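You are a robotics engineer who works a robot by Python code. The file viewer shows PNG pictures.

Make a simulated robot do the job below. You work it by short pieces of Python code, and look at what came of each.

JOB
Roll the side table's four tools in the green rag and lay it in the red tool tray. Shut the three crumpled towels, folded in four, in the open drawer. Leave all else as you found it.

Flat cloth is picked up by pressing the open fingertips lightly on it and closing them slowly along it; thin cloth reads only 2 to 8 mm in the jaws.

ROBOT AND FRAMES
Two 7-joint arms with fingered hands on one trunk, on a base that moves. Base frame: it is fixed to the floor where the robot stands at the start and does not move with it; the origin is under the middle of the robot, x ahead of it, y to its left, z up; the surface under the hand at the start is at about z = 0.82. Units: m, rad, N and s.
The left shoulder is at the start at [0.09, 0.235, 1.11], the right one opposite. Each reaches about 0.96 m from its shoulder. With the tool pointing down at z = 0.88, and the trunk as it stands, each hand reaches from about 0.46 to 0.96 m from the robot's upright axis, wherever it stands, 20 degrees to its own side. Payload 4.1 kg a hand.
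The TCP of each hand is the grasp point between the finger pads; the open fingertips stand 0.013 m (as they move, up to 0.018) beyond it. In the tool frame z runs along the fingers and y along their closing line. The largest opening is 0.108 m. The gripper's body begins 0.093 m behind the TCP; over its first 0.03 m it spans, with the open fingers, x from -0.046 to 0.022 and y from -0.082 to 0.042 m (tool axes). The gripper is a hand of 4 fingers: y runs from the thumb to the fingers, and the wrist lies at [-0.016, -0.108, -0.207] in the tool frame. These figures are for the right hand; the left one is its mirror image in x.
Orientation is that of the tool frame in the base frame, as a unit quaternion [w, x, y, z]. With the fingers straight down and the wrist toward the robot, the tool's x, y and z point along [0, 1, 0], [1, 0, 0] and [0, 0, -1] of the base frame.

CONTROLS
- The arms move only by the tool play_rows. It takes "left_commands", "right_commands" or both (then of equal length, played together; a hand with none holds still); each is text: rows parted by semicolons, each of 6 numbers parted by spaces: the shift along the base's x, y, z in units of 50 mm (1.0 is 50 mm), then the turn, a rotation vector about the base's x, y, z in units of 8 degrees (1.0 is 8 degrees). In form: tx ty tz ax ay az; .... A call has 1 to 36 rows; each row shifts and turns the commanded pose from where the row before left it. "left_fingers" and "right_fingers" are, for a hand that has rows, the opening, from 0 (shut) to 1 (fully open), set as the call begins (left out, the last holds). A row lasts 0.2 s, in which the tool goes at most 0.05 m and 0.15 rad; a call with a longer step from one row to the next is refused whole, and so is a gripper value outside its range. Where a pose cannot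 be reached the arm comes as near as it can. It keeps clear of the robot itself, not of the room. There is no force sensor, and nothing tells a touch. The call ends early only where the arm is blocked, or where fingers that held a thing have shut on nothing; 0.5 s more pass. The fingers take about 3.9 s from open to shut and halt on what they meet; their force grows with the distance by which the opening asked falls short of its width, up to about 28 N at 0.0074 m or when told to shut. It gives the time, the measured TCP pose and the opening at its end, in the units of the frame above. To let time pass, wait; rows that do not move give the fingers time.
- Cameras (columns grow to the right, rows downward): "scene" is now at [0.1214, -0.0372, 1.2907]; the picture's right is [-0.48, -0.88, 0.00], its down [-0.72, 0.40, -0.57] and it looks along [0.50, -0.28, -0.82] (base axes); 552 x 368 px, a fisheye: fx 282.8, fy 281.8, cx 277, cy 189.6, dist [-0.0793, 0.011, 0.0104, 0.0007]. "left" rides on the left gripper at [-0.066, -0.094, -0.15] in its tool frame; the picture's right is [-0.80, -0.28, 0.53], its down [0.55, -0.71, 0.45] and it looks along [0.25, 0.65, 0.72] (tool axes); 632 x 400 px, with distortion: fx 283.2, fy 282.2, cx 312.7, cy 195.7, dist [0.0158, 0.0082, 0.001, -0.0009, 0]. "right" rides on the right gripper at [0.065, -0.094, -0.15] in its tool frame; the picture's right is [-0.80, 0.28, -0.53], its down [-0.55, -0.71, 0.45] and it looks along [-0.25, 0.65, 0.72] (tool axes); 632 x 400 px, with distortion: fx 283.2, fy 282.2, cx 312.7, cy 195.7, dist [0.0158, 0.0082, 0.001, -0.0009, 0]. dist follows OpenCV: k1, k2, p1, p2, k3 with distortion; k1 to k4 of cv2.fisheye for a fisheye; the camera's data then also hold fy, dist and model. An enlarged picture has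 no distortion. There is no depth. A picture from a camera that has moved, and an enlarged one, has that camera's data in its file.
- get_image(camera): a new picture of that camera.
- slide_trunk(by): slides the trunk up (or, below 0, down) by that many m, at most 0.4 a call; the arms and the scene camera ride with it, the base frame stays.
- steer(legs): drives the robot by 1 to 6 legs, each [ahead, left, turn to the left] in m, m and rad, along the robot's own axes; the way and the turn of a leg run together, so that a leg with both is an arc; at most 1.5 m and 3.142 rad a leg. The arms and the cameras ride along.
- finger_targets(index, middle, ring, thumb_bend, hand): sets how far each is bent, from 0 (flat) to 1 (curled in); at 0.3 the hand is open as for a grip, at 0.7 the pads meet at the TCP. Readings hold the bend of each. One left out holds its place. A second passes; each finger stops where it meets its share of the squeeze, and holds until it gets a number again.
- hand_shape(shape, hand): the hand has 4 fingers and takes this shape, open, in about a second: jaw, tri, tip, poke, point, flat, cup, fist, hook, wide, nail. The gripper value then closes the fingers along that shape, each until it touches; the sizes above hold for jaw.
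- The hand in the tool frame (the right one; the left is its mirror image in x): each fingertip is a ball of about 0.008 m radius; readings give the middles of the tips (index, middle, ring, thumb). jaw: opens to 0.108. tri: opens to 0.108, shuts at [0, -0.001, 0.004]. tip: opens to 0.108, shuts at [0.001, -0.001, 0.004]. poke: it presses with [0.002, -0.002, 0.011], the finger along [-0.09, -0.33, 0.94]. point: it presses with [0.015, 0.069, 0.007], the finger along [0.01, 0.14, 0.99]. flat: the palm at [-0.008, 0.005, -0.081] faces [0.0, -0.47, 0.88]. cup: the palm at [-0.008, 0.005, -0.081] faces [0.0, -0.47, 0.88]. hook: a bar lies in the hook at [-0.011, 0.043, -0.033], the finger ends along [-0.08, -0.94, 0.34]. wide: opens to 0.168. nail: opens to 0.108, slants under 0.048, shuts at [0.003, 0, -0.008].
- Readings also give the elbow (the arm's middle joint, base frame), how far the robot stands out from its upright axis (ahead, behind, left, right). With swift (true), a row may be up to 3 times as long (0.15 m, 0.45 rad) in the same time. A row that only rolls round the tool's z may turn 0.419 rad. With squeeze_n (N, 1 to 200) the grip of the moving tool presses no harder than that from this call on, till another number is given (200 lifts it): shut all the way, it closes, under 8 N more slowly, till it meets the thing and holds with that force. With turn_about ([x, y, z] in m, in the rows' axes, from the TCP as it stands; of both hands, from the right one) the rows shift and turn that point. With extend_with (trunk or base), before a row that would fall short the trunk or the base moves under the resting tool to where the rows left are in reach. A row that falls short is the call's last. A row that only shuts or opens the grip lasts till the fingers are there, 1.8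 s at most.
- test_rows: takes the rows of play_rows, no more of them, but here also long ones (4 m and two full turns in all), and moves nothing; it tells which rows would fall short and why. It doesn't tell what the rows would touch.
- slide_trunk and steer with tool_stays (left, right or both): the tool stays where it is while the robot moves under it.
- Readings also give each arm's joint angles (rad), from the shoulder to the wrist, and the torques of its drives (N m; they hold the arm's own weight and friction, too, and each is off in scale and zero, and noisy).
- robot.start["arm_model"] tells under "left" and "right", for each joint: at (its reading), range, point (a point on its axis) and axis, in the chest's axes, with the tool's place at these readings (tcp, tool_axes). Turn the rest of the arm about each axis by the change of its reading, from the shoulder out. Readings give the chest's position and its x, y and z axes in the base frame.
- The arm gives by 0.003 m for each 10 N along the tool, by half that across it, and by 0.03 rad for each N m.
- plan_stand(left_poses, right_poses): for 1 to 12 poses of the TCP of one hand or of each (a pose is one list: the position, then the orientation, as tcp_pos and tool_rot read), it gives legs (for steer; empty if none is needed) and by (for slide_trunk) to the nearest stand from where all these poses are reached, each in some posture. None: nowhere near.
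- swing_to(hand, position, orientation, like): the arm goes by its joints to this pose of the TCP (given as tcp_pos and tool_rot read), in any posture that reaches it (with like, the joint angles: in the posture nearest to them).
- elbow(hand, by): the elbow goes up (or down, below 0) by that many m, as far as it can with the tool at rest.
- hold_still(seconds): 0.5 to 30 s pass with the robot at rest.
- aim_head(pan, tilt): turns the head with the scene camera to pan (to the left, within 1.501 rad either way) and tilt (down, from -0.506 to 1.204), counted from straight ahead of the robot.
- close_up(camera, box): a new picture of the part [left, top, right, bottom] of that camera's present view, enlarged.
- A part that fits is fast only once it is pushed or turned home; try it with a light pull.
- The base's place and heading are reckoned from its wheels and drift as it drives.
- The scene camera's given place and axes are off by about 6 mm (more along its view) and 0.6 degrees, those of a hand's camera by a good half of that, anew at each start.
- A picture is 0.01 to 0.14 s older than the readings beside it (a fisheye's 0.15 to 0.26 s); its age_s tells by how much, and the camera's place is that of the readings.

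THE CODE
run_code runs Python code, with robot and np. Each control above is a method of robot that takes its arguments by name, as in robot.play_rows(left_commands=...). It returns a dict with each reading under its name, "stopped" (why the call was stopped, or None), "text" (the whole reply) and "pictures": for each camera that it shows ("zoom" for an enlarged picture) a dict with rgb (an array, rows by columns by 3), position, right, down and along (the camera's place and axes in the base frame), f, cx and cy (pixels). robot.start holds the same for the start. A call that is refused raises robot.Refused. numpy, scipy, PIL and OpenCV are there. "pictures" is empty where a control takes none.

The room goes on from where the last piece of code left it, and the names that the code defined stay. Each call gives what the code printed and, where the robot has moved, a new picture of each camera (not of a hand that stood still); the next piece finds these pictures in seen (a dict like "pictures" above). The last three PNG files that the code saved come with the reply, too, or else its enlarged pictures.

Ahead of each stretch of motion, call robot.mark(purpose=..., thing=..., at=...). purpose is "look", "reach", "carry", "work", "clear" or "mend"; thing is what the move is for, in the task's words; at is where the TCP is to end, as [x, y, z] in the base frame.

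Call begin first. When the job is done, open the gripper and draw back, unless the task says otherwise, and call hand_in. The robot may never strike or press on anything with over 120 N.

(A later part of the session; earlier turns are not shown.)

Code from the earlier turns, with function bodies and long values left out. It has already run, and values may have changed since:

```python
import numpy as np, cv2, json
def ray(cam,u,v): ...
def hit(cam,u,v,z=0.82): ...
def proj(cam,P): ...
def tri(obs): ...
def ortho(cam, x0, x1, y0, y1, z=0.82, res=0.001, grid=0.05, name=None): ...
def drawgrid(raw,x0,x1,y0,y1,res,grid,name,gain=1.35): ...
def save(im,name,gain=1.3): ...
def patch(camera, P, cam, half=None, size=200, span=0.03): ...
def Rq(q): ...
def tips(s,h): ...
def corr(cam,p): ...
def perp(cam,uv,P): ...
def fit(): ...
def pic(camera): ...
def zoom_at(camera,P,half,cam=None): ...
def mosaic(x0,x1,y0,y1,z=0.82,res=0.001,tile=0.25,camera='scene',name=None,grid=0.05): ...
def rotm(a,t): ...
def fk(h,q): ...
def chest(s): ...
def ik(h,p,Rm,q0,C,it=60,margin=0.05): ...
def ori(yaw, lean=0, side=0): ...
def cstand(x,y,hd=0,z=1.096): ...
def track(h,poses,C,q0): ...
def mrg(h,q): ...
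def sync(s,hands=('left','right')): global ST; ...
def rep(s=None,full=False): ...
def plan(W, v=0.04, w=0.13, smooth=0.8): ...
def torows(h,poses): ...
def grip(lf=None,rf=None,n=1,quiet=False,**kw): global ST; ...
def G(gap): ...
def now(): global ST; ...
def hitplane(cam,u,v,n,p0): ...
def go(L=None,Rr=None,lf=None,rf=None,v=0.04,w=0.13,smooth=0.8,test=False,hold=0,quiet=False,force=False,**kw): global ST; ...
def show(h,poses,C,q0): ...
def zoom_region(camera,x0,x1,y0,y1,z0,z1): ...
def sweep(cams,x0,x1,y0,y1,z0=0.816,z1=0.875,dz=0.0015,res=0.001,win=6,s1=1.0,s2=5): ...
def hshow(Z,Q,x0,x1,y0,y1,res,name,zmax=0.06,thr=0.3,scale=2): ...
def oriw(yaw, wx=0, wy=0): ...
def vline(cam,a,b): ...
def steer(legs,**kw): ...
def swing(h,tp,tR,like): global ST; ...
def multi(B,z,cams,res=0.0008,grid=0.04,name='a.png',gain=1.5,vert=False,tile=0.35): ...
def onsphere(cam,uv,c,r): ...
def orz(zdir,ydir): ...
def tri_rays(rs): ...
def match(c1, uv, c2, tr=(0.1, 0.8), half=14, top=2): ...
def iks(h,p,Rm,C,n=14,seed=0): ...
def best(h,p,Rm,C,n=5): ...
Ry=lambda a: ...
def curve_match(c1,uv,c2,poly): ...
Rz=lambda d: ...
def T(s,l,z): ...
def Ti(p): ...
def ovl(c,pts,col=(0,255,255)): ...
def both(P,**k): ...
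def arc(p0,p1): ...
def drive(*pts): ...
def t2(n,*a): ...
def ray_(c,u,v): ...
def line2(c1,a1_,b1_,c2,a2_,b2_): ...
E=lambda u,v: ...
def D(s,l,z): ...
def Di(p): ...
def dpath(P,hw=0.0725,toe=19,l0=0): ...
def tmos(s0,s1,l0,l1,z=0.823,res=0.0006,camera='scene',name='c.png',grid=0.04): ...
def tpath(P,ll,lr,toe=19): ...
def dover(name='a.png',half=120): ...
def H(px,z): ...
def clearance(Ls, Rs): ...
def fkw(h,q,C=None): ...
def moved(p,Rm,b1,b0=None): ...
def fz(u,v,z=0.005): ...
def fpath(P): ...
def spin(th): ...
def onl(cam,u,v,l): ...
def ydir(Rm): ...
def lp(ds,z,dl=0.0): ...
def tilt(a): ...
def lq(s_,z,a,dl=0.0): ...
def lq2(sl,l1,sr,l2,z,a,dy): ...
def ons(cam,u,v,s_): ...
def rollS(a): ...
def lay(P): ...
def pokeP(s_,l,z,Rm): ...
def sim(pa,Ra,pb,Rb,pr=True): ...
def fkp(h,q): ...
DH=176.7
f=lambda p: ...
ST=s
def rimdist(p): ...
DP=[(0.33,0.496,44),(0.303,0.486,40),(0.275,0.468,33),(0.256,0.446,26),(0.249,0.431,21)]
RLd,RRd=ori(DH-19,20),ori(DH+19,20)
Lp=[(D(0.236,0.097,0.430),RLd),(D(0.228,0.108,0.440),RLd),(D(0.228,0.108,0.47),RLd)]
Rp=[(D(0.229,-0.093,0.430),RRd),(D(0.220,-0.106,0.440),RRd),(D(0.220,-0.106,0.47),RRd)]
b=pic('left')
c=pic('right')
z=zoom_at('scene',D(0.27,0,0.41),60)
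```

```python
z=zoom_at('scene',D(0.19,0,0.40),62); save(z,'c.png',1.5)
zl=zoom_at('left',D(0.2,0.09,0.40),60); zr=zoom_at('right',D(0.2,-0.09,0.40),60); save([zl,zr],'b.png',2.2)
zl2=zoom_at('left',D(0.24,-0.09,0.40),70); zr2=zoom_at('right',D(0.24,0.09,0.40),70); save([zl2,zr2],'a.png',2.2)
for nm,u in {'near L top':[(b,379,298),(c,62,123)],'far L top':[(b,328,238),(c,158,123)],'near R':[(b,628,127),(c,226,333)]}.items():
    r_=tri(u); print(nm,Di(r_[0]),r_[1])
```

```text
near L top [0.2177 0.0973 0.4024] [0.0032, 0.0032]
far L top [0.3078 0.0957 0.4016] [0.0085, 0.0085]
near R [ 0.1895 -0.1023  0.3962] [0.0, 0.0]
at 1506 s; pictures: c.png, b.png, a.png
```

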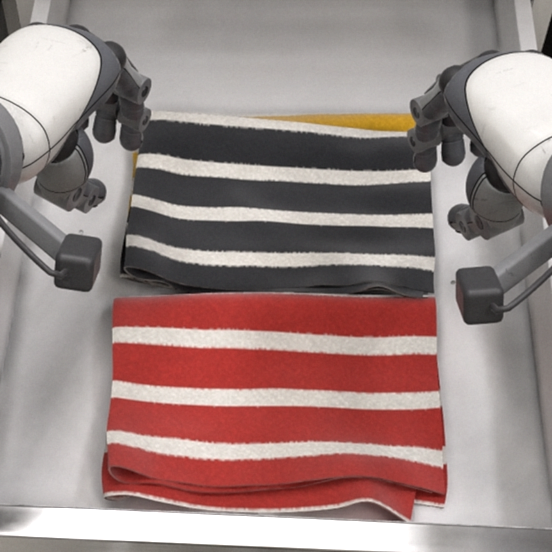

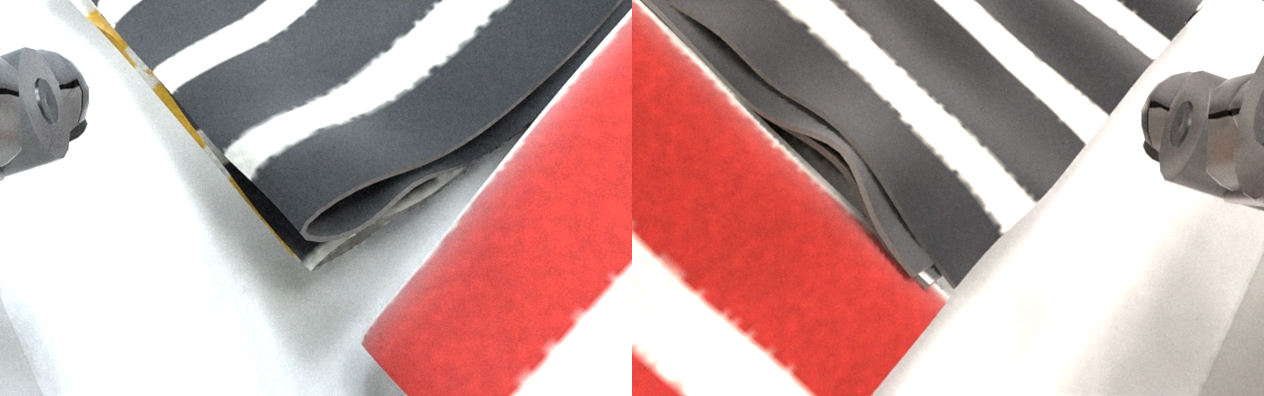

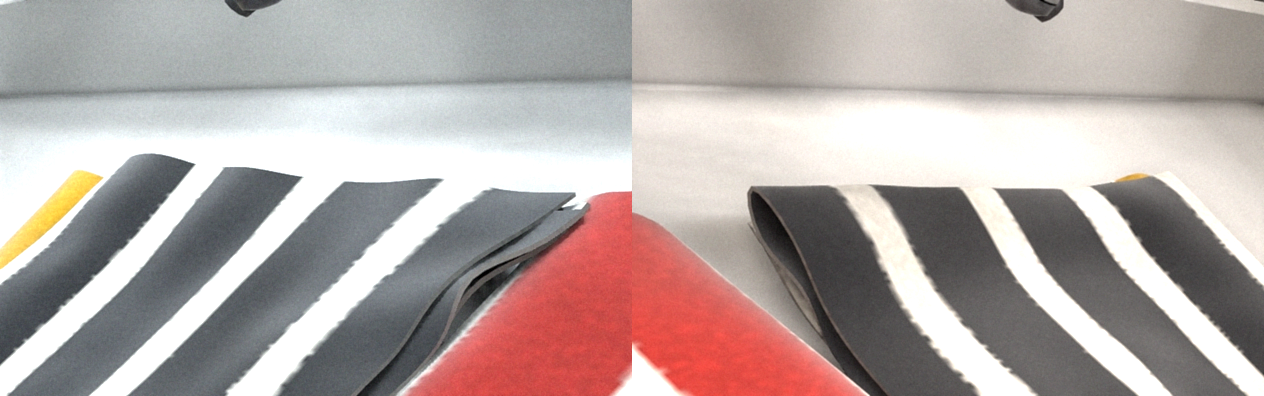

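```python
closed=np.array([[-0.009,0.008,0.004],[0.01,0.008,0.004],[0.028,0.008,0.0]])
DA=D(1,0,0)-D(0,0,0)
def pushP(sface,l,z,Rm):
    lead=max((Rm@t)@DA for t in closed)+0.008
    return D(sface-lead,l,z)
Rs=ori(DH-22,32); Re=ori(DH-10,50)
Lapp=[(D(0.20,0.115,0.515),ori(DH-19,22)),(D(0.05,0.15,0.515),ori(DH-21,27)),(D(-0.055,0.16,0.485),Rs),(pushP(-0.036,0.16,0.41,Rs),Rs)]
Rapp=[(D(0.20,-0.115,0.515),ori(DH+19,22)),(D(0.16,-0.17,0.58),ori(DH+19,25)),(D(0.13,-0.22,0.63),ori(DH+17,28)),(D(0.12,-0.24,0.65),ori(DH+15,30))]
Lpush=[(pushP(0.2,0.16,0.41,ori(DH-16,42)),ori(DH-16,42)),(pushP(0.44,0.16,0.41,Re),Re)]
print(go(Lapp,Rapp,v=0.035,test=True))
print(go(Lapp+Lpush,None,v=0.035,test=True))
C=chest(ST)
for h,Ph in (('left',Lapp+Lpush),('right',Rapp)):
    for (p,Rm),(q,e,P) in zip(Ph,track(h,Ph,C,np.array(ST[h+'_joint angles']))):
        camp=p+Rm@np.array([0.065 if h=='right' else -0.066,-0.094,-0.15])
        print(h[0],np.round(Di(p),3),'err %.3f'%e,np.round(q,2),'elb',np.round(Di(P[3]),2),'wr',np.round(Di(P[5]),2),'cam',np.round(Di(camp),2))
print({k:v for k,v in ST.items() if 'out' in k or 'stand' in k})
a=pic('scene'); print(Di(a['position']))
```

```text
14 rows: every row is in reach
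True
27 rows: every row is in reach
True
l [0.2   0.115 0.515] err 0.000 [ 0.92  0.9  -1.46  2.11 -0.08 -1.01  1.54] elb [-0.08  0.5   0.71] wr [0.04 0.19 0.67] cam [0.04 0.1  0.62]
l [0.05  0.15  0.515] err 0.000 [ 0.62  1.08 -1.52  2.44 -0.51 -1.13  1.59] elb [-0.18  0.56  0.68] wr [-0.12  0.23  0.65] cam [-0.12  0.14  0.61]
l [-0.055  0.16   0.485] err 0.000 [ 0.55  1.11 -1.87  2.45 -1.02 -1.25  1.8 ] elb [-0.21  0.57  0.68] wr [-0.24  0.25  0.6 ] cam [-0.23  0.16  0.56]
l [-0.061  0.16   0.41 ] err 0.000 [ 0.45  1.04 -1.84  2.22 -1.12 -1.18  1.93] elb [-0.23  0.56  0.64] wr [-0.24  0.25  0.53] cam [-0.23  0.16  0.49]
l [0.179 0.16  0.41 ] err 0.000 [ 0.67  0.88 -1.57  1.76 -0.98 -0.94  2.16] elb [-0.14  0.51  0.64] wr [-0.03  0.24  0.49] cam [-0.    0.14  0.46]
l [0.422 0.16  0.41 ] err 0.000 [ 0.89  0.5  -1.43  0.85 -1.23 -0.65  2.67] elb [-0.04  0.38  0.63] wr [0.2  0.22 0.46] cam [0.24 0.13 0.43]
r [ 0.2   -0.115  0.515] err 0.000 [ 0.46  0.86 -0.94  2.21 -0.03 -1.08  1.14] elb [-0.12 -0.48  0.61] wr [ 0.04 -0.19  0.67] cam [ 0.04 -0.1   0.62]
r [ 0.16 -0.17  0.58] err 0.000 [ 0.37  1.08 -0.82  2.43  0.01 -1.07  1.18] elb [-0.16 -0.54  0.66] wr [-0.01 -0.25  0.72] cam [-0.   -0.16  0.68]
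r [ 0.13 -0.22  0.63] err 0.004 [ 1.68  1.54 -2.44  2.46 -0.53 -0.93  2.23] elb [-0.13 -0.55  0.96] wr [-0.05 -0.29  0.76] cam [-0.04 -0.2   0.72]
r [ 0.12 -0.24  0.65] err 0.021 [ 1.32  1.7  -2.02  2.46 -0.53 -0.82  2.12] elb [-0.18 -0.58  0.93] wr [-0.05 -0.32  0.76] cam [-0.05 -0.22  0.73]
{"left joints allow a turn about the tool's z of": [5.061, -1.396], "right joints allow a turn about the tool's z of": [1.745, -5.934], 'stands out': [0.68, 0.29, 0.53, 0.56]}
[-0.2644  0.0087  1.0281]
at 1506 s; pictures: scene
```

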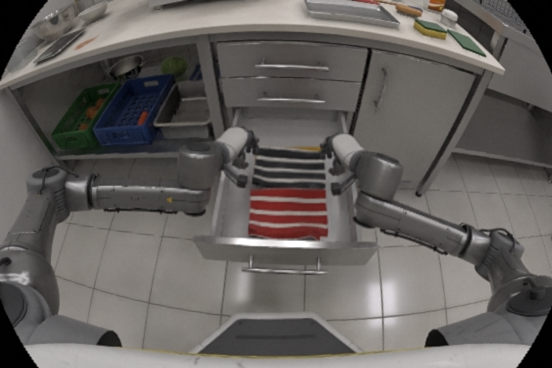

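```python
Rapp=[(D(0.21,-0.115,0.515),ori(DH+19,22)),(D(0.195,-0.165,0.575),ori(DH+19,25)),(D(0.19,-0.21,0.615),ori(DH+17,28)),(D(0.19,-0.23,0.63),ori(DH+15,30))]
Lapp=[(D(0.20,0.115,0.515),ori(DH-19,22)),(D(0.05,0.155,0.51),ori(DH-21,27)),(D(-0.055,0.16,0.485),Rs),(pushP(-0.034,0.16,0.41,Rs),Rs)]
robot.mark(purpose='reach',thing='drawer front',at=Lapp[-1][0].tolist())
go(Lapp,Rapp,v=0.03,lf=0.0,rf=1.0,squeeze_n=12)
print([Di(p) for p in tips(ST,'left')])
zd=dover(half=150)
```

```text
l [-0.5062, 0.3977, 0.4105] err [0.3, 0.5, 0.5] 0.2deg gap 0.0 q [0.29, 1.05, -1.64, 2.23, -1.13, -1.06, 1.84] elb [-0.32, -0.02, 0.63]
r [-0.7326, 0.8007, 0.6286] err [-0.2, -0.2, -1.4] 0.2deg gap 0.1056 q [0.3, 1.23, -0.65, 2.41, 0.05, -0.96, 1.24] elb [-0.34, 1.12, 0.71]
t 1509.2 stopped None base [-0.1604, 0.5359, -3.134] chest z 0.8343
[array([-0.0571,  0.1492,  0.4099]), array([-0.0513,  0.1662,  0.4086]), array([-0.0448,  0.1829,  0.4122]), array([-0.063 ,  0.1611,  0.4049])]
at 1509 s; pictures: scene, right, left, a.png
```

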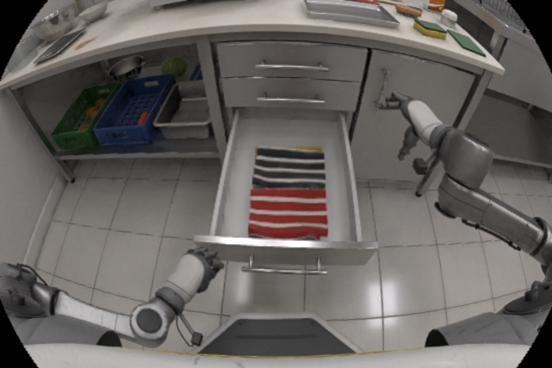

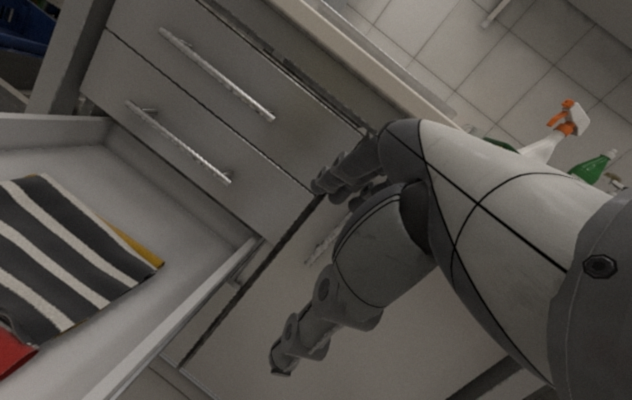

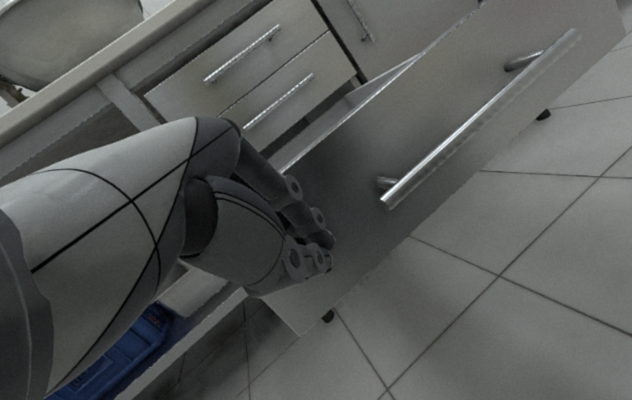

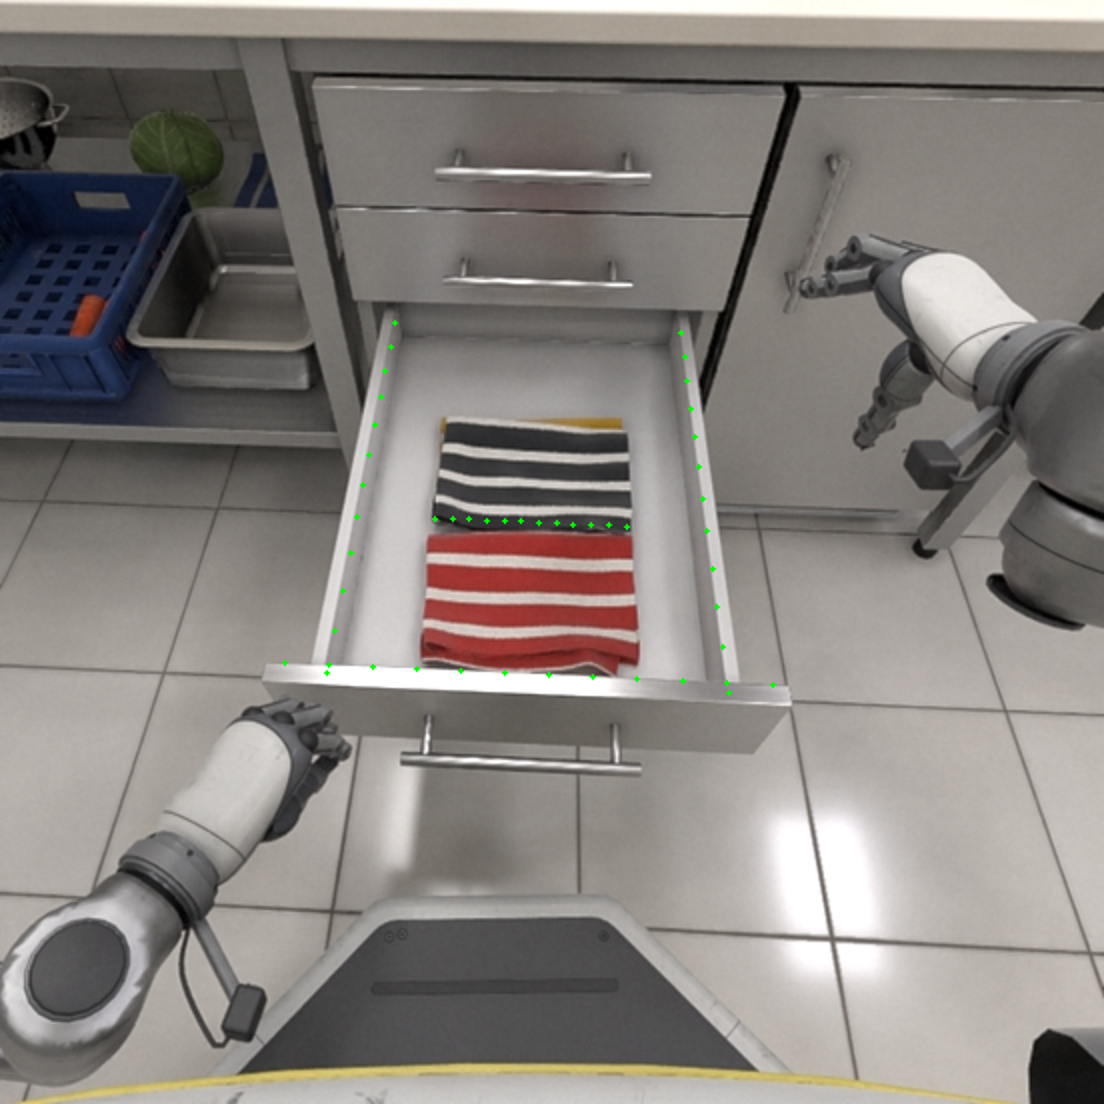

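```python
b=pic('left'); c=pic('right')
for nm,u in {'upper L':[(zd,444/2,280/2),(b,244,129)],'upper R':[(zd,632/2,285/2),(b,312,75)],'upper L r':[(zd,444/2,280/2),(c,126,103)],'upper R r':[(zd,632/2,285/2),(c,230,182)],'own L':[(zd,402/2,759/2),(b,385,204)],'own R':[(zd,640/2,769/2),(b,577,33)],'own bottom L':[(zd,296/2,733/2),(b,299,336)]}.items():
    r_=tri(u); print(nm,Di(r_[0]),r_[1])
print(H((354,300),0.457),H((725,310),0.457))
```

```text
upper L [0.4203 0.1021 0.521 ] [0.0004, 0.0004]
upper R [ 0.4214 -0.097   0.5214] [0.0006, 0.0006]
upper L r [0.4223 0.1035 0.5171] [0.0022, 0.0022]
upper R r [ 0.4174 -0.0967  0.5233] [0.0007, 0.0007]
own L [-0.058   0.1006  0.4016] [0.0002, 0.0002]
own R [-0.0577 -0.0975  0.4025] [0.0012, 0.0012]
own bottom L [-0.0197  0.2118  0.3451] [0.0012, 0.0012]
[0.4645 0.2166 0.457 ] [ 0.4672 -0.2164  0.457 ]
at 1509 s; pictures: none, as the robot has not moved
```

```python
Rm1=ori(DH-21,34); Rm2=ori(DH-15,43); Rm3=ori(DH-11,49)
Lpush=[(pushP(-0.008,0.157,0.41,Rs),Rs,0.008),(pushP(0.04,0.154,0.41,Rm1),Rm1,0.016),(pushP(0.24,0.152,0.41,Rm2),Rm2,0.024),(pushP(0.39,0.152,0.41,Rm3),Rm3,0.022),(pushP(0.44,0.152,0.41,Re),Re,0.011)]
robot.mark(purpose='work',thing='drawer: push it shut',at=pushP(0.459,0.152,0.41,Re).tolist())
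go(Lpush,None,v=0.02)
rep(full=True); print([Di(p) for p in tips(ST,'left')])
zd=dover(half=150)
b=pic('left'); c=pic('right'); save([b,c],'b.png',1.6)
```

```text
l [-0.9859, 0.4331, 0.4097] err [0.2, 0.3, -0.3] 0.2deg gap 0.0 q [0.86, 0.49, -1.36, 0.87, -1.25, -0.64, 2.61] elb [-0.54, 0.18, 0.62]
r [-0.7323, 0.801, 0.6288] err [0.1, 0.1, -1.2] 0.2deg gap 0.1056 q [0.3, 1.23, -0.65, 2.42, 0.05, -0.96, 1.25] elb [-0.34, 1.12, 0.71]
t 1515.4 stopped None base [-0.1604, 0.5359, -3.134] chest z 0.8341
l [-0.9859, 0.4331, 0.4097] err [0.2, 0.3, -0.3] 0.2deg gap 0.0 q [0.86, 0.49, -1.36, 0.87, -1.25, -0.64, 2.61] elb [-0.54, 0.18, 0.62]
   tips [[-0.0088, 0.0045, 0.0035], [0.0101, 0.0012, 0.0038], [0.026, 0.0039, 0.0002], [0.0, -0.0065, 0.0025]] bend [0.7, 0.72, 0.71, 0.7] tq [27.86, 6.06, 6.4, 3.73, 0.73, -1.31, 0.06]
r [-0.7323, 0.801, 0.6288] err [0.1, 0.1, -1.2] 0.2deg gap 0.1056 q [0.3, 1.23, -0.65, 2.42, 0.05, -0.96, 1.25] elb [-0.34, 1.12, 0.71]
   tips [[0.0085, 0.0591, 0.0042], [-0.0094, 0.0614, 0.0042], [-0.0269, 0.0616, 0.001], [-0.0069, -0.0607, 0.0017]] bend [0.31, 0.3, 0.3, 0.31] tq [10.23, 14.3, 8.0, 3.77, -1.32, 0.44, 0.13]
t 1515.4 stopped None base [-0.1604, 0.5359, -3.134] chest z 0.8341
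[array([0.4258, 0.1421, 0.4109]), array([0.4272, 0.1611, 0.4082]), array([0.4289, 0.1769, 0.4126]), array([0.4196, 0.1521, 0.4031])]
at 1515 s; pictures: scene, left, a.png, b.png
```

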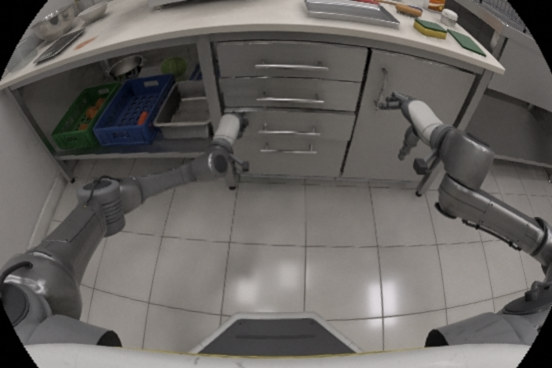

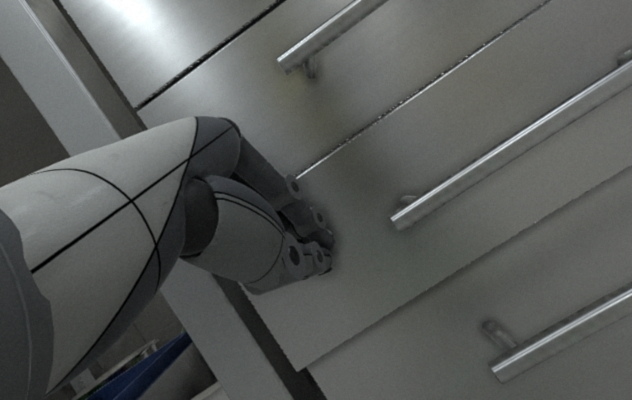

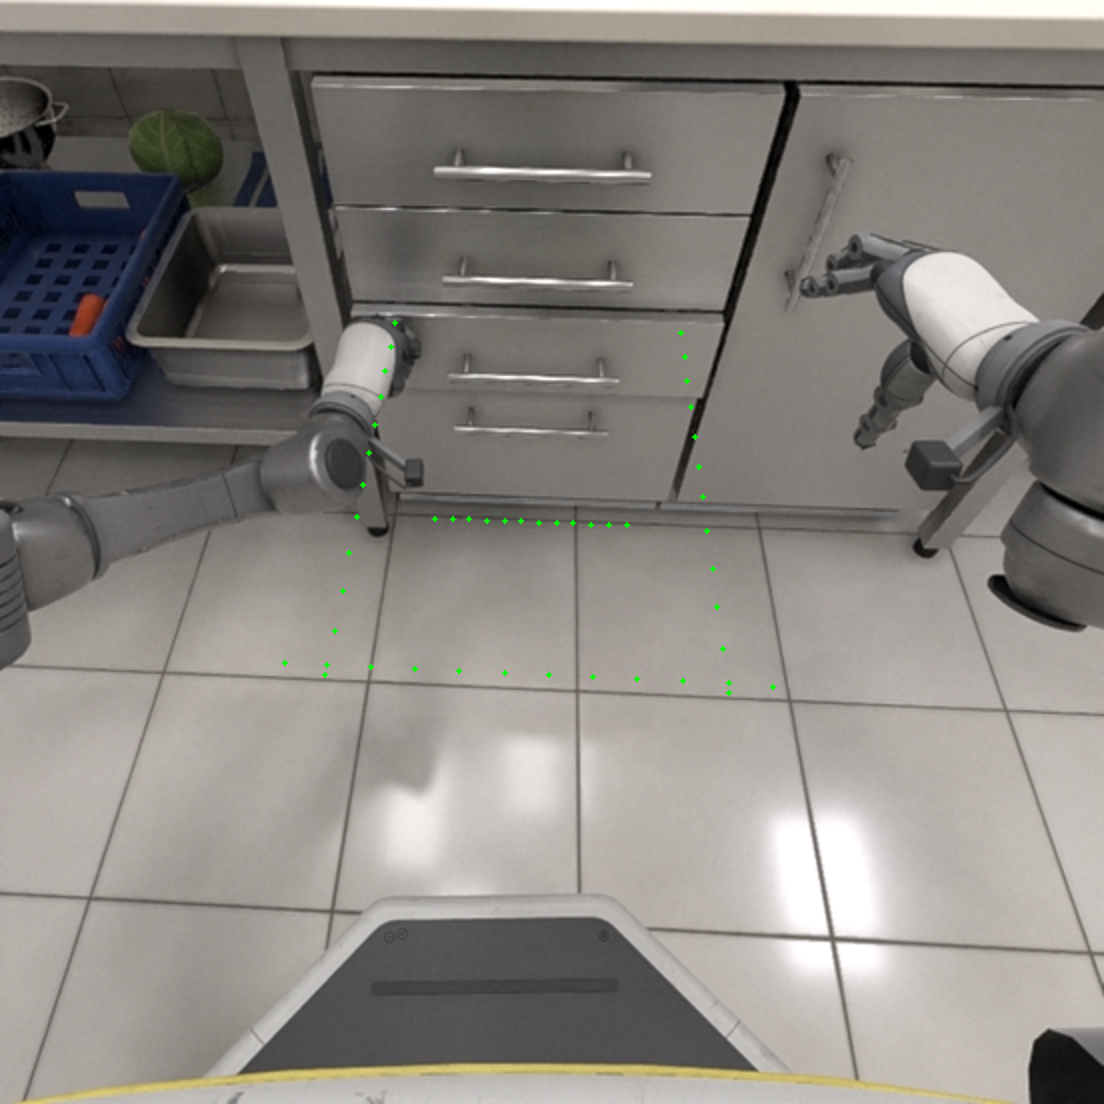

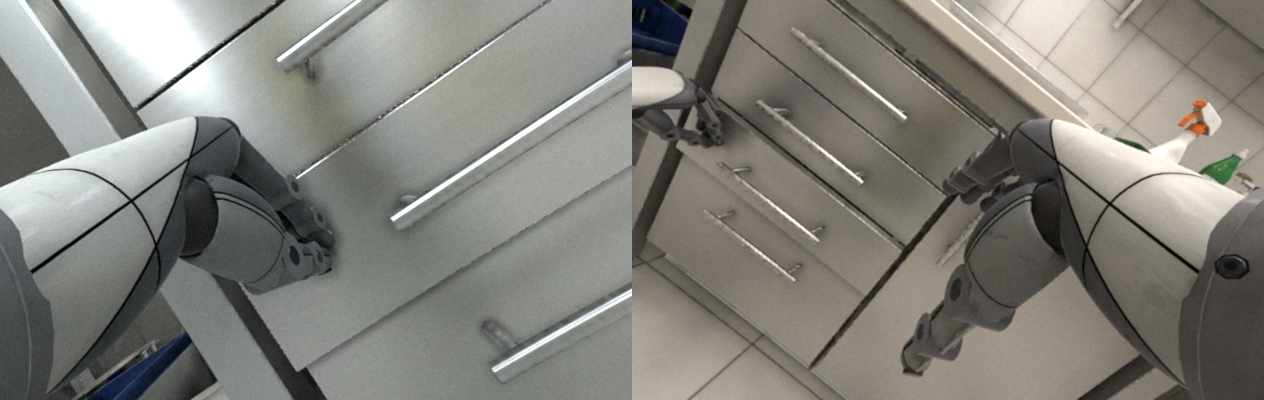

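```python
for nm,u in {'upper L':[(zd,444/2,280/2),(b,281,65)],'own L':[(zd,449/2,376/2),(b,394,223)],'lower L':[(zd,454/2,428/2),(b,495,374)]}.items():
    r_=tri(u); print(nm,Di(r_[0]),r_[1])
```

```text
upper L [0.4188 0.1012 0.5212] [0.0008, 0.0008]
own L [0.3994 0.1008 0.4021] [0.0008, 0.0008]
lower L [0.4161 0.1013 0.2935] [0.002, 0.002]
at 1515 s; pictures: none, as the robot has not moved
```

```python
go([(pushP(0.4615,0.152,0.41,Re),Re)],None,v=0.005,smooth=0.5)
rep(full=True); print([Di(p) for p in tips(ST,'left')])
z=zoom_at('scene',D(0.44,0.0,0.42),70); save(z,'c.png',1.4)
b=pic('left'); c=pic('right'); save([b,c],'b.png',1.6)
```

```text
l [-1.005, 0.4344, 0.4108] err [2.6, 0.3, 0.8] 0.2deg gap 0.0 q [0.9, 0.44, -1.38, 0.75, -1.3, -0.61, 2.71] elb [-0.55, 0.2, 0.63]
r [-0.7317, 0.801, 0.6292] err [0.7, 0.1, -0.8] 0.2deg gap 0.1056 q [0.3, 1.23, -0.65, 2.42, 0.05, -0.96, 1.25] elb [-0.34, 1.12, 0.71]
t 1516.9 stopped None base [-0.1603, 0.5359, -3.134] chest z 0.8342
l [-1.005, 0.4344, 0.4108] err [2.6, 0.3, 0.8] 0.2deg gap 0.0 q [0.9, 0.44, -1.38, 0.75, -1.3, -0.61, 2.71] elb [-0.55, 0.2, 0.63]
   tips [[-0.0088, 0.0045, 0.0035], [0.0094, -0.0002, 0.0031], [0.0263, 0.0028, -0.0002], [0.0, -0.0065, 0.0025]] bend [0.7, 0.72, 0.71, 0.7] tq [27.93, 7.12, 6.06, 1.58, 1.4, -1.06, -0.07]
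r [-0.7317, 0.801, 0.6292] err [0.7, 0.1, -0.8] 0.2deg gap 0.1056 q [0.3, 1.23, -0.65, 2.42, 0.05, -0.96, 1.25] elb [-0.34, 1.12, 0.71]
   tips [[0.0085, 0.0591, 0.0042], [-0.0094, 0.0614, 0.0042], [-0.0269, 0.0616, 0.001], [-0.0069, -0.0607, 0.0017]] bend [0.31, 0.3, 0.3, 0.31] tq [10.93, 13.64, 7.52, 3.6, -1.33, 0.5, 0.03]
t 1516.9 stopped None base [-0.1603, 0.5359, -3.134] chest z 0.8342
[array([0.445 , 0.1419, 0.412 ]), array([0.4448, 0.1604, 0.4087]), array([0.4472, 0.1772, 0.4131]), array([0.4388, 0.1519, 0.4042])]
at 1517 s; pictures: scene, left, c.png, b.png
```

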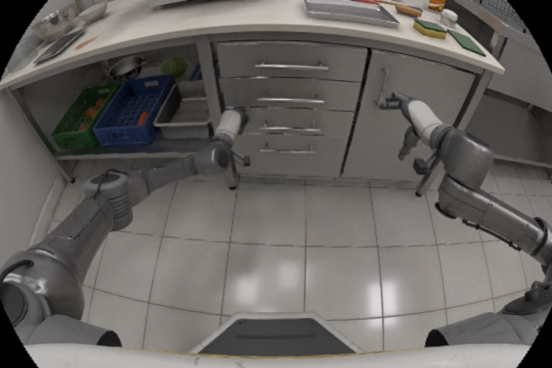

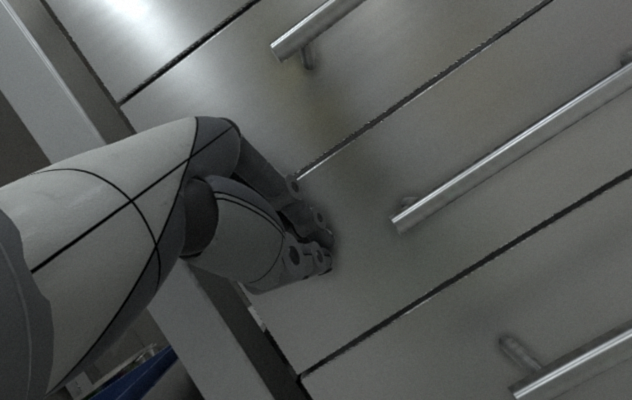

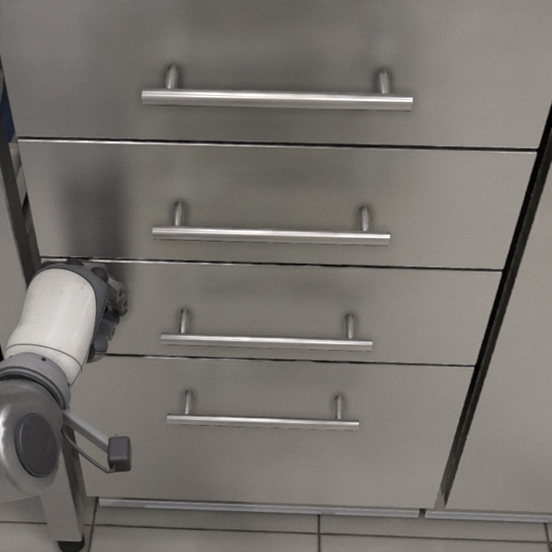

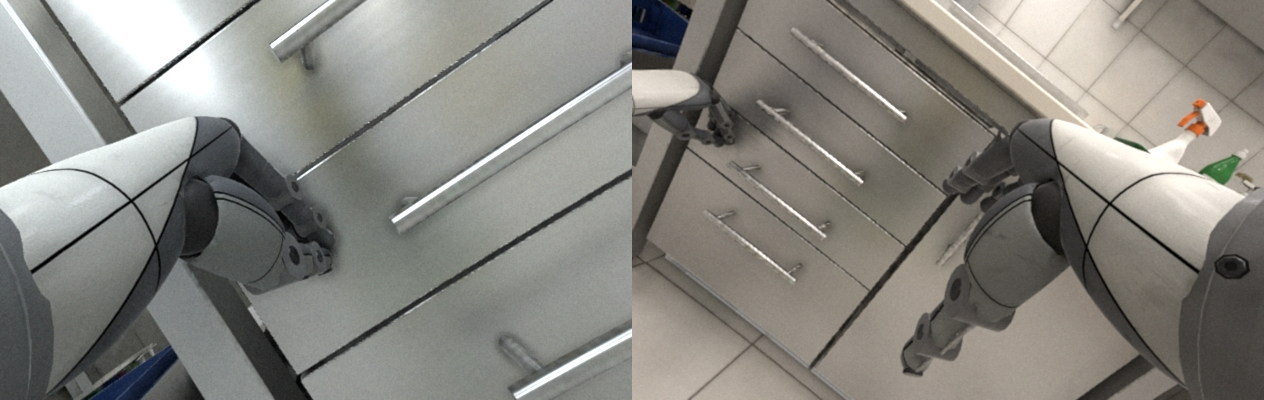

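```python
Lp=[(D(0.37,0.16,0.425),Re),(D(0.26,0.20,0.54),ori(DH-13,38)),(D(0.19,0.23,0.63),ori(DH-15,30))]
robot.mark(purpose='clear',thing='drawer',at=Lp[-1][0].tolist())
go(Lp,None,v=0.022,smooth=0.4,lf=1.0,hold=2)
rep(full=True)
z=zoom_at('scene',D(0.44,0.0,0.42),70); save(z,'c.png',1.4)
c=pic('right'); z2=zoom_at('right',D(0.44,-0.12,0.42),70); save([c,z2],'b.png',1.6)
```

```text
l [-0.7587, 0.3421, 0.6298] err [0.2, 0.5, -0.2] 0.2deg gap 0.1045 q [0.98, 1.32, -1.43, 2.33, -0.15, -0.88, 1.71] elb [-0.44, -0.04, 0.82]
r [-0.7324, 0.8006, 0.6289] err [0.0, -0.3, -1.1] 0.2deg gap 0.1056 q [0.3, 1.23, -0.65, 2.42, 0.05, -0.96, 1.25] elb [-0.34, 1.12, 0.71]
t 1521.2 stopped None base [-0.1604, 0.5359, -3.134] chest z 0.835
l [-0.7587, 0.3421, 0.6298] err [0.2, 0.5, -0.2] 0.2deg gap 0.1045 q [0.98, 1.32, -1.43, 2.33, -0.15, -0.88, 1.71] elb [-0.44, -0.04, 0.82]
   tips [[-0.0093, 0.0606, 0.0042], [0.0101, 0.0625, 0.0044], [0.0264, 0.0622, 0.0008], [0.0072, -0.0615, 0.0022]] bend [0.31, 0.3, 0.3, 0.29] tq [18.11, 8.64, 7.11, 4.34, -0.82, -0.15, 0.01]
r [-0.7324, 0.8006, 0.6289] err [0.0, -0.3, -1.1] 0.2deg gap 0.1056 q [0.3, 1.23, -0.65, 2.42, 0.05, -0.96, 1.25] elb [-0.34, 1.12, 0.71]
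   tips [[0.0085, 0.0591, 0.0042], [-0.0094, 0.0614, 0.0042], [-0.0269, 0.0616, 0.001], [-0.0069, -0.0607, 0.0017]] bend [0.31, 0.3, 0.3, 0.31] tq [10.74, 13.96, 8.47, 3.76, -1.36, 0.4, 0.12]
t 1521.2 stopped None base [-0.1604, 0.5359, -3.134] chest z 0.835
at 1521 s; pictures: scene, left, c.png, b.png
```

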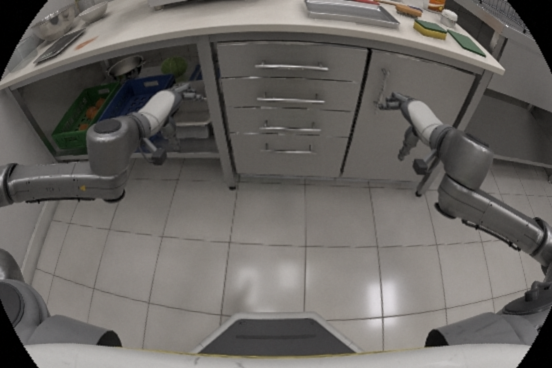

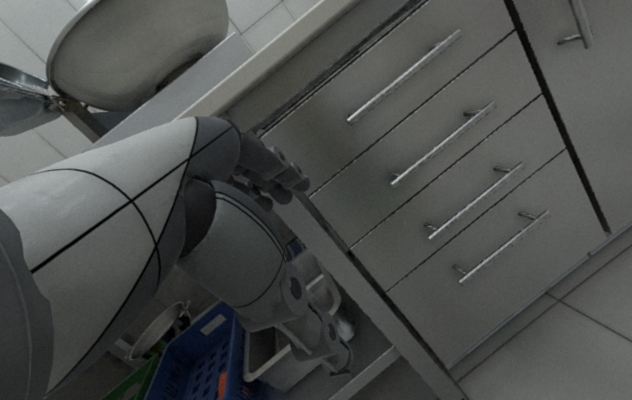

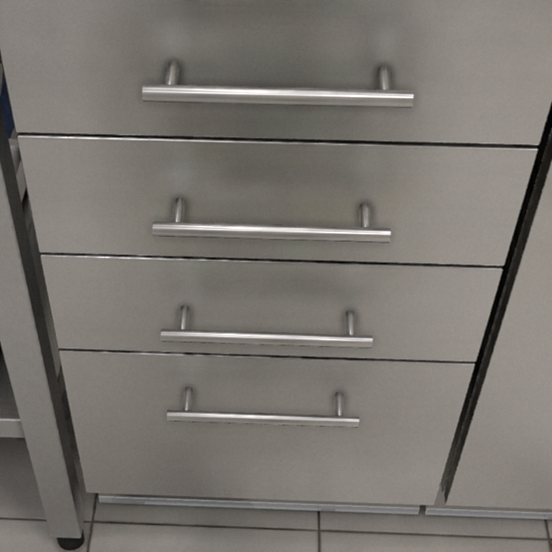

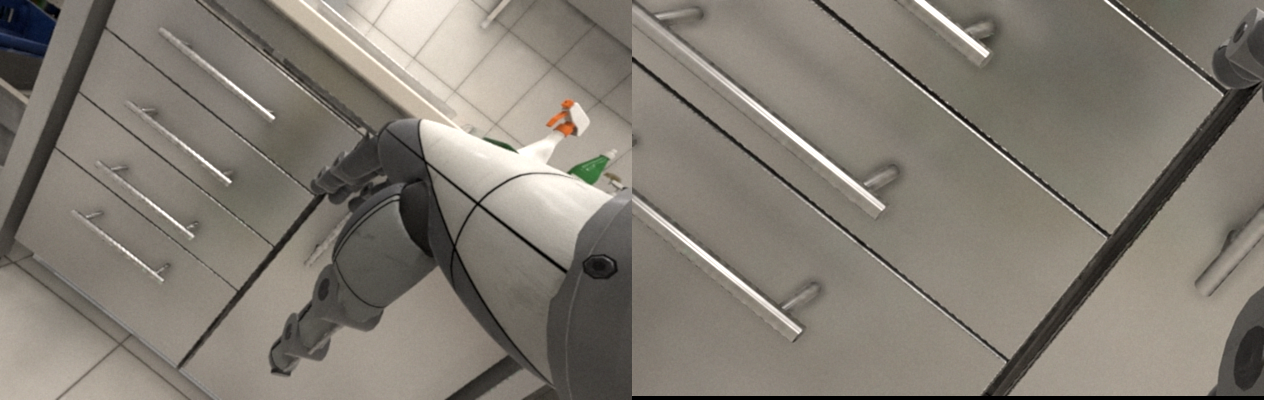

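Request:
hand_in()

```text
Handed in.
```

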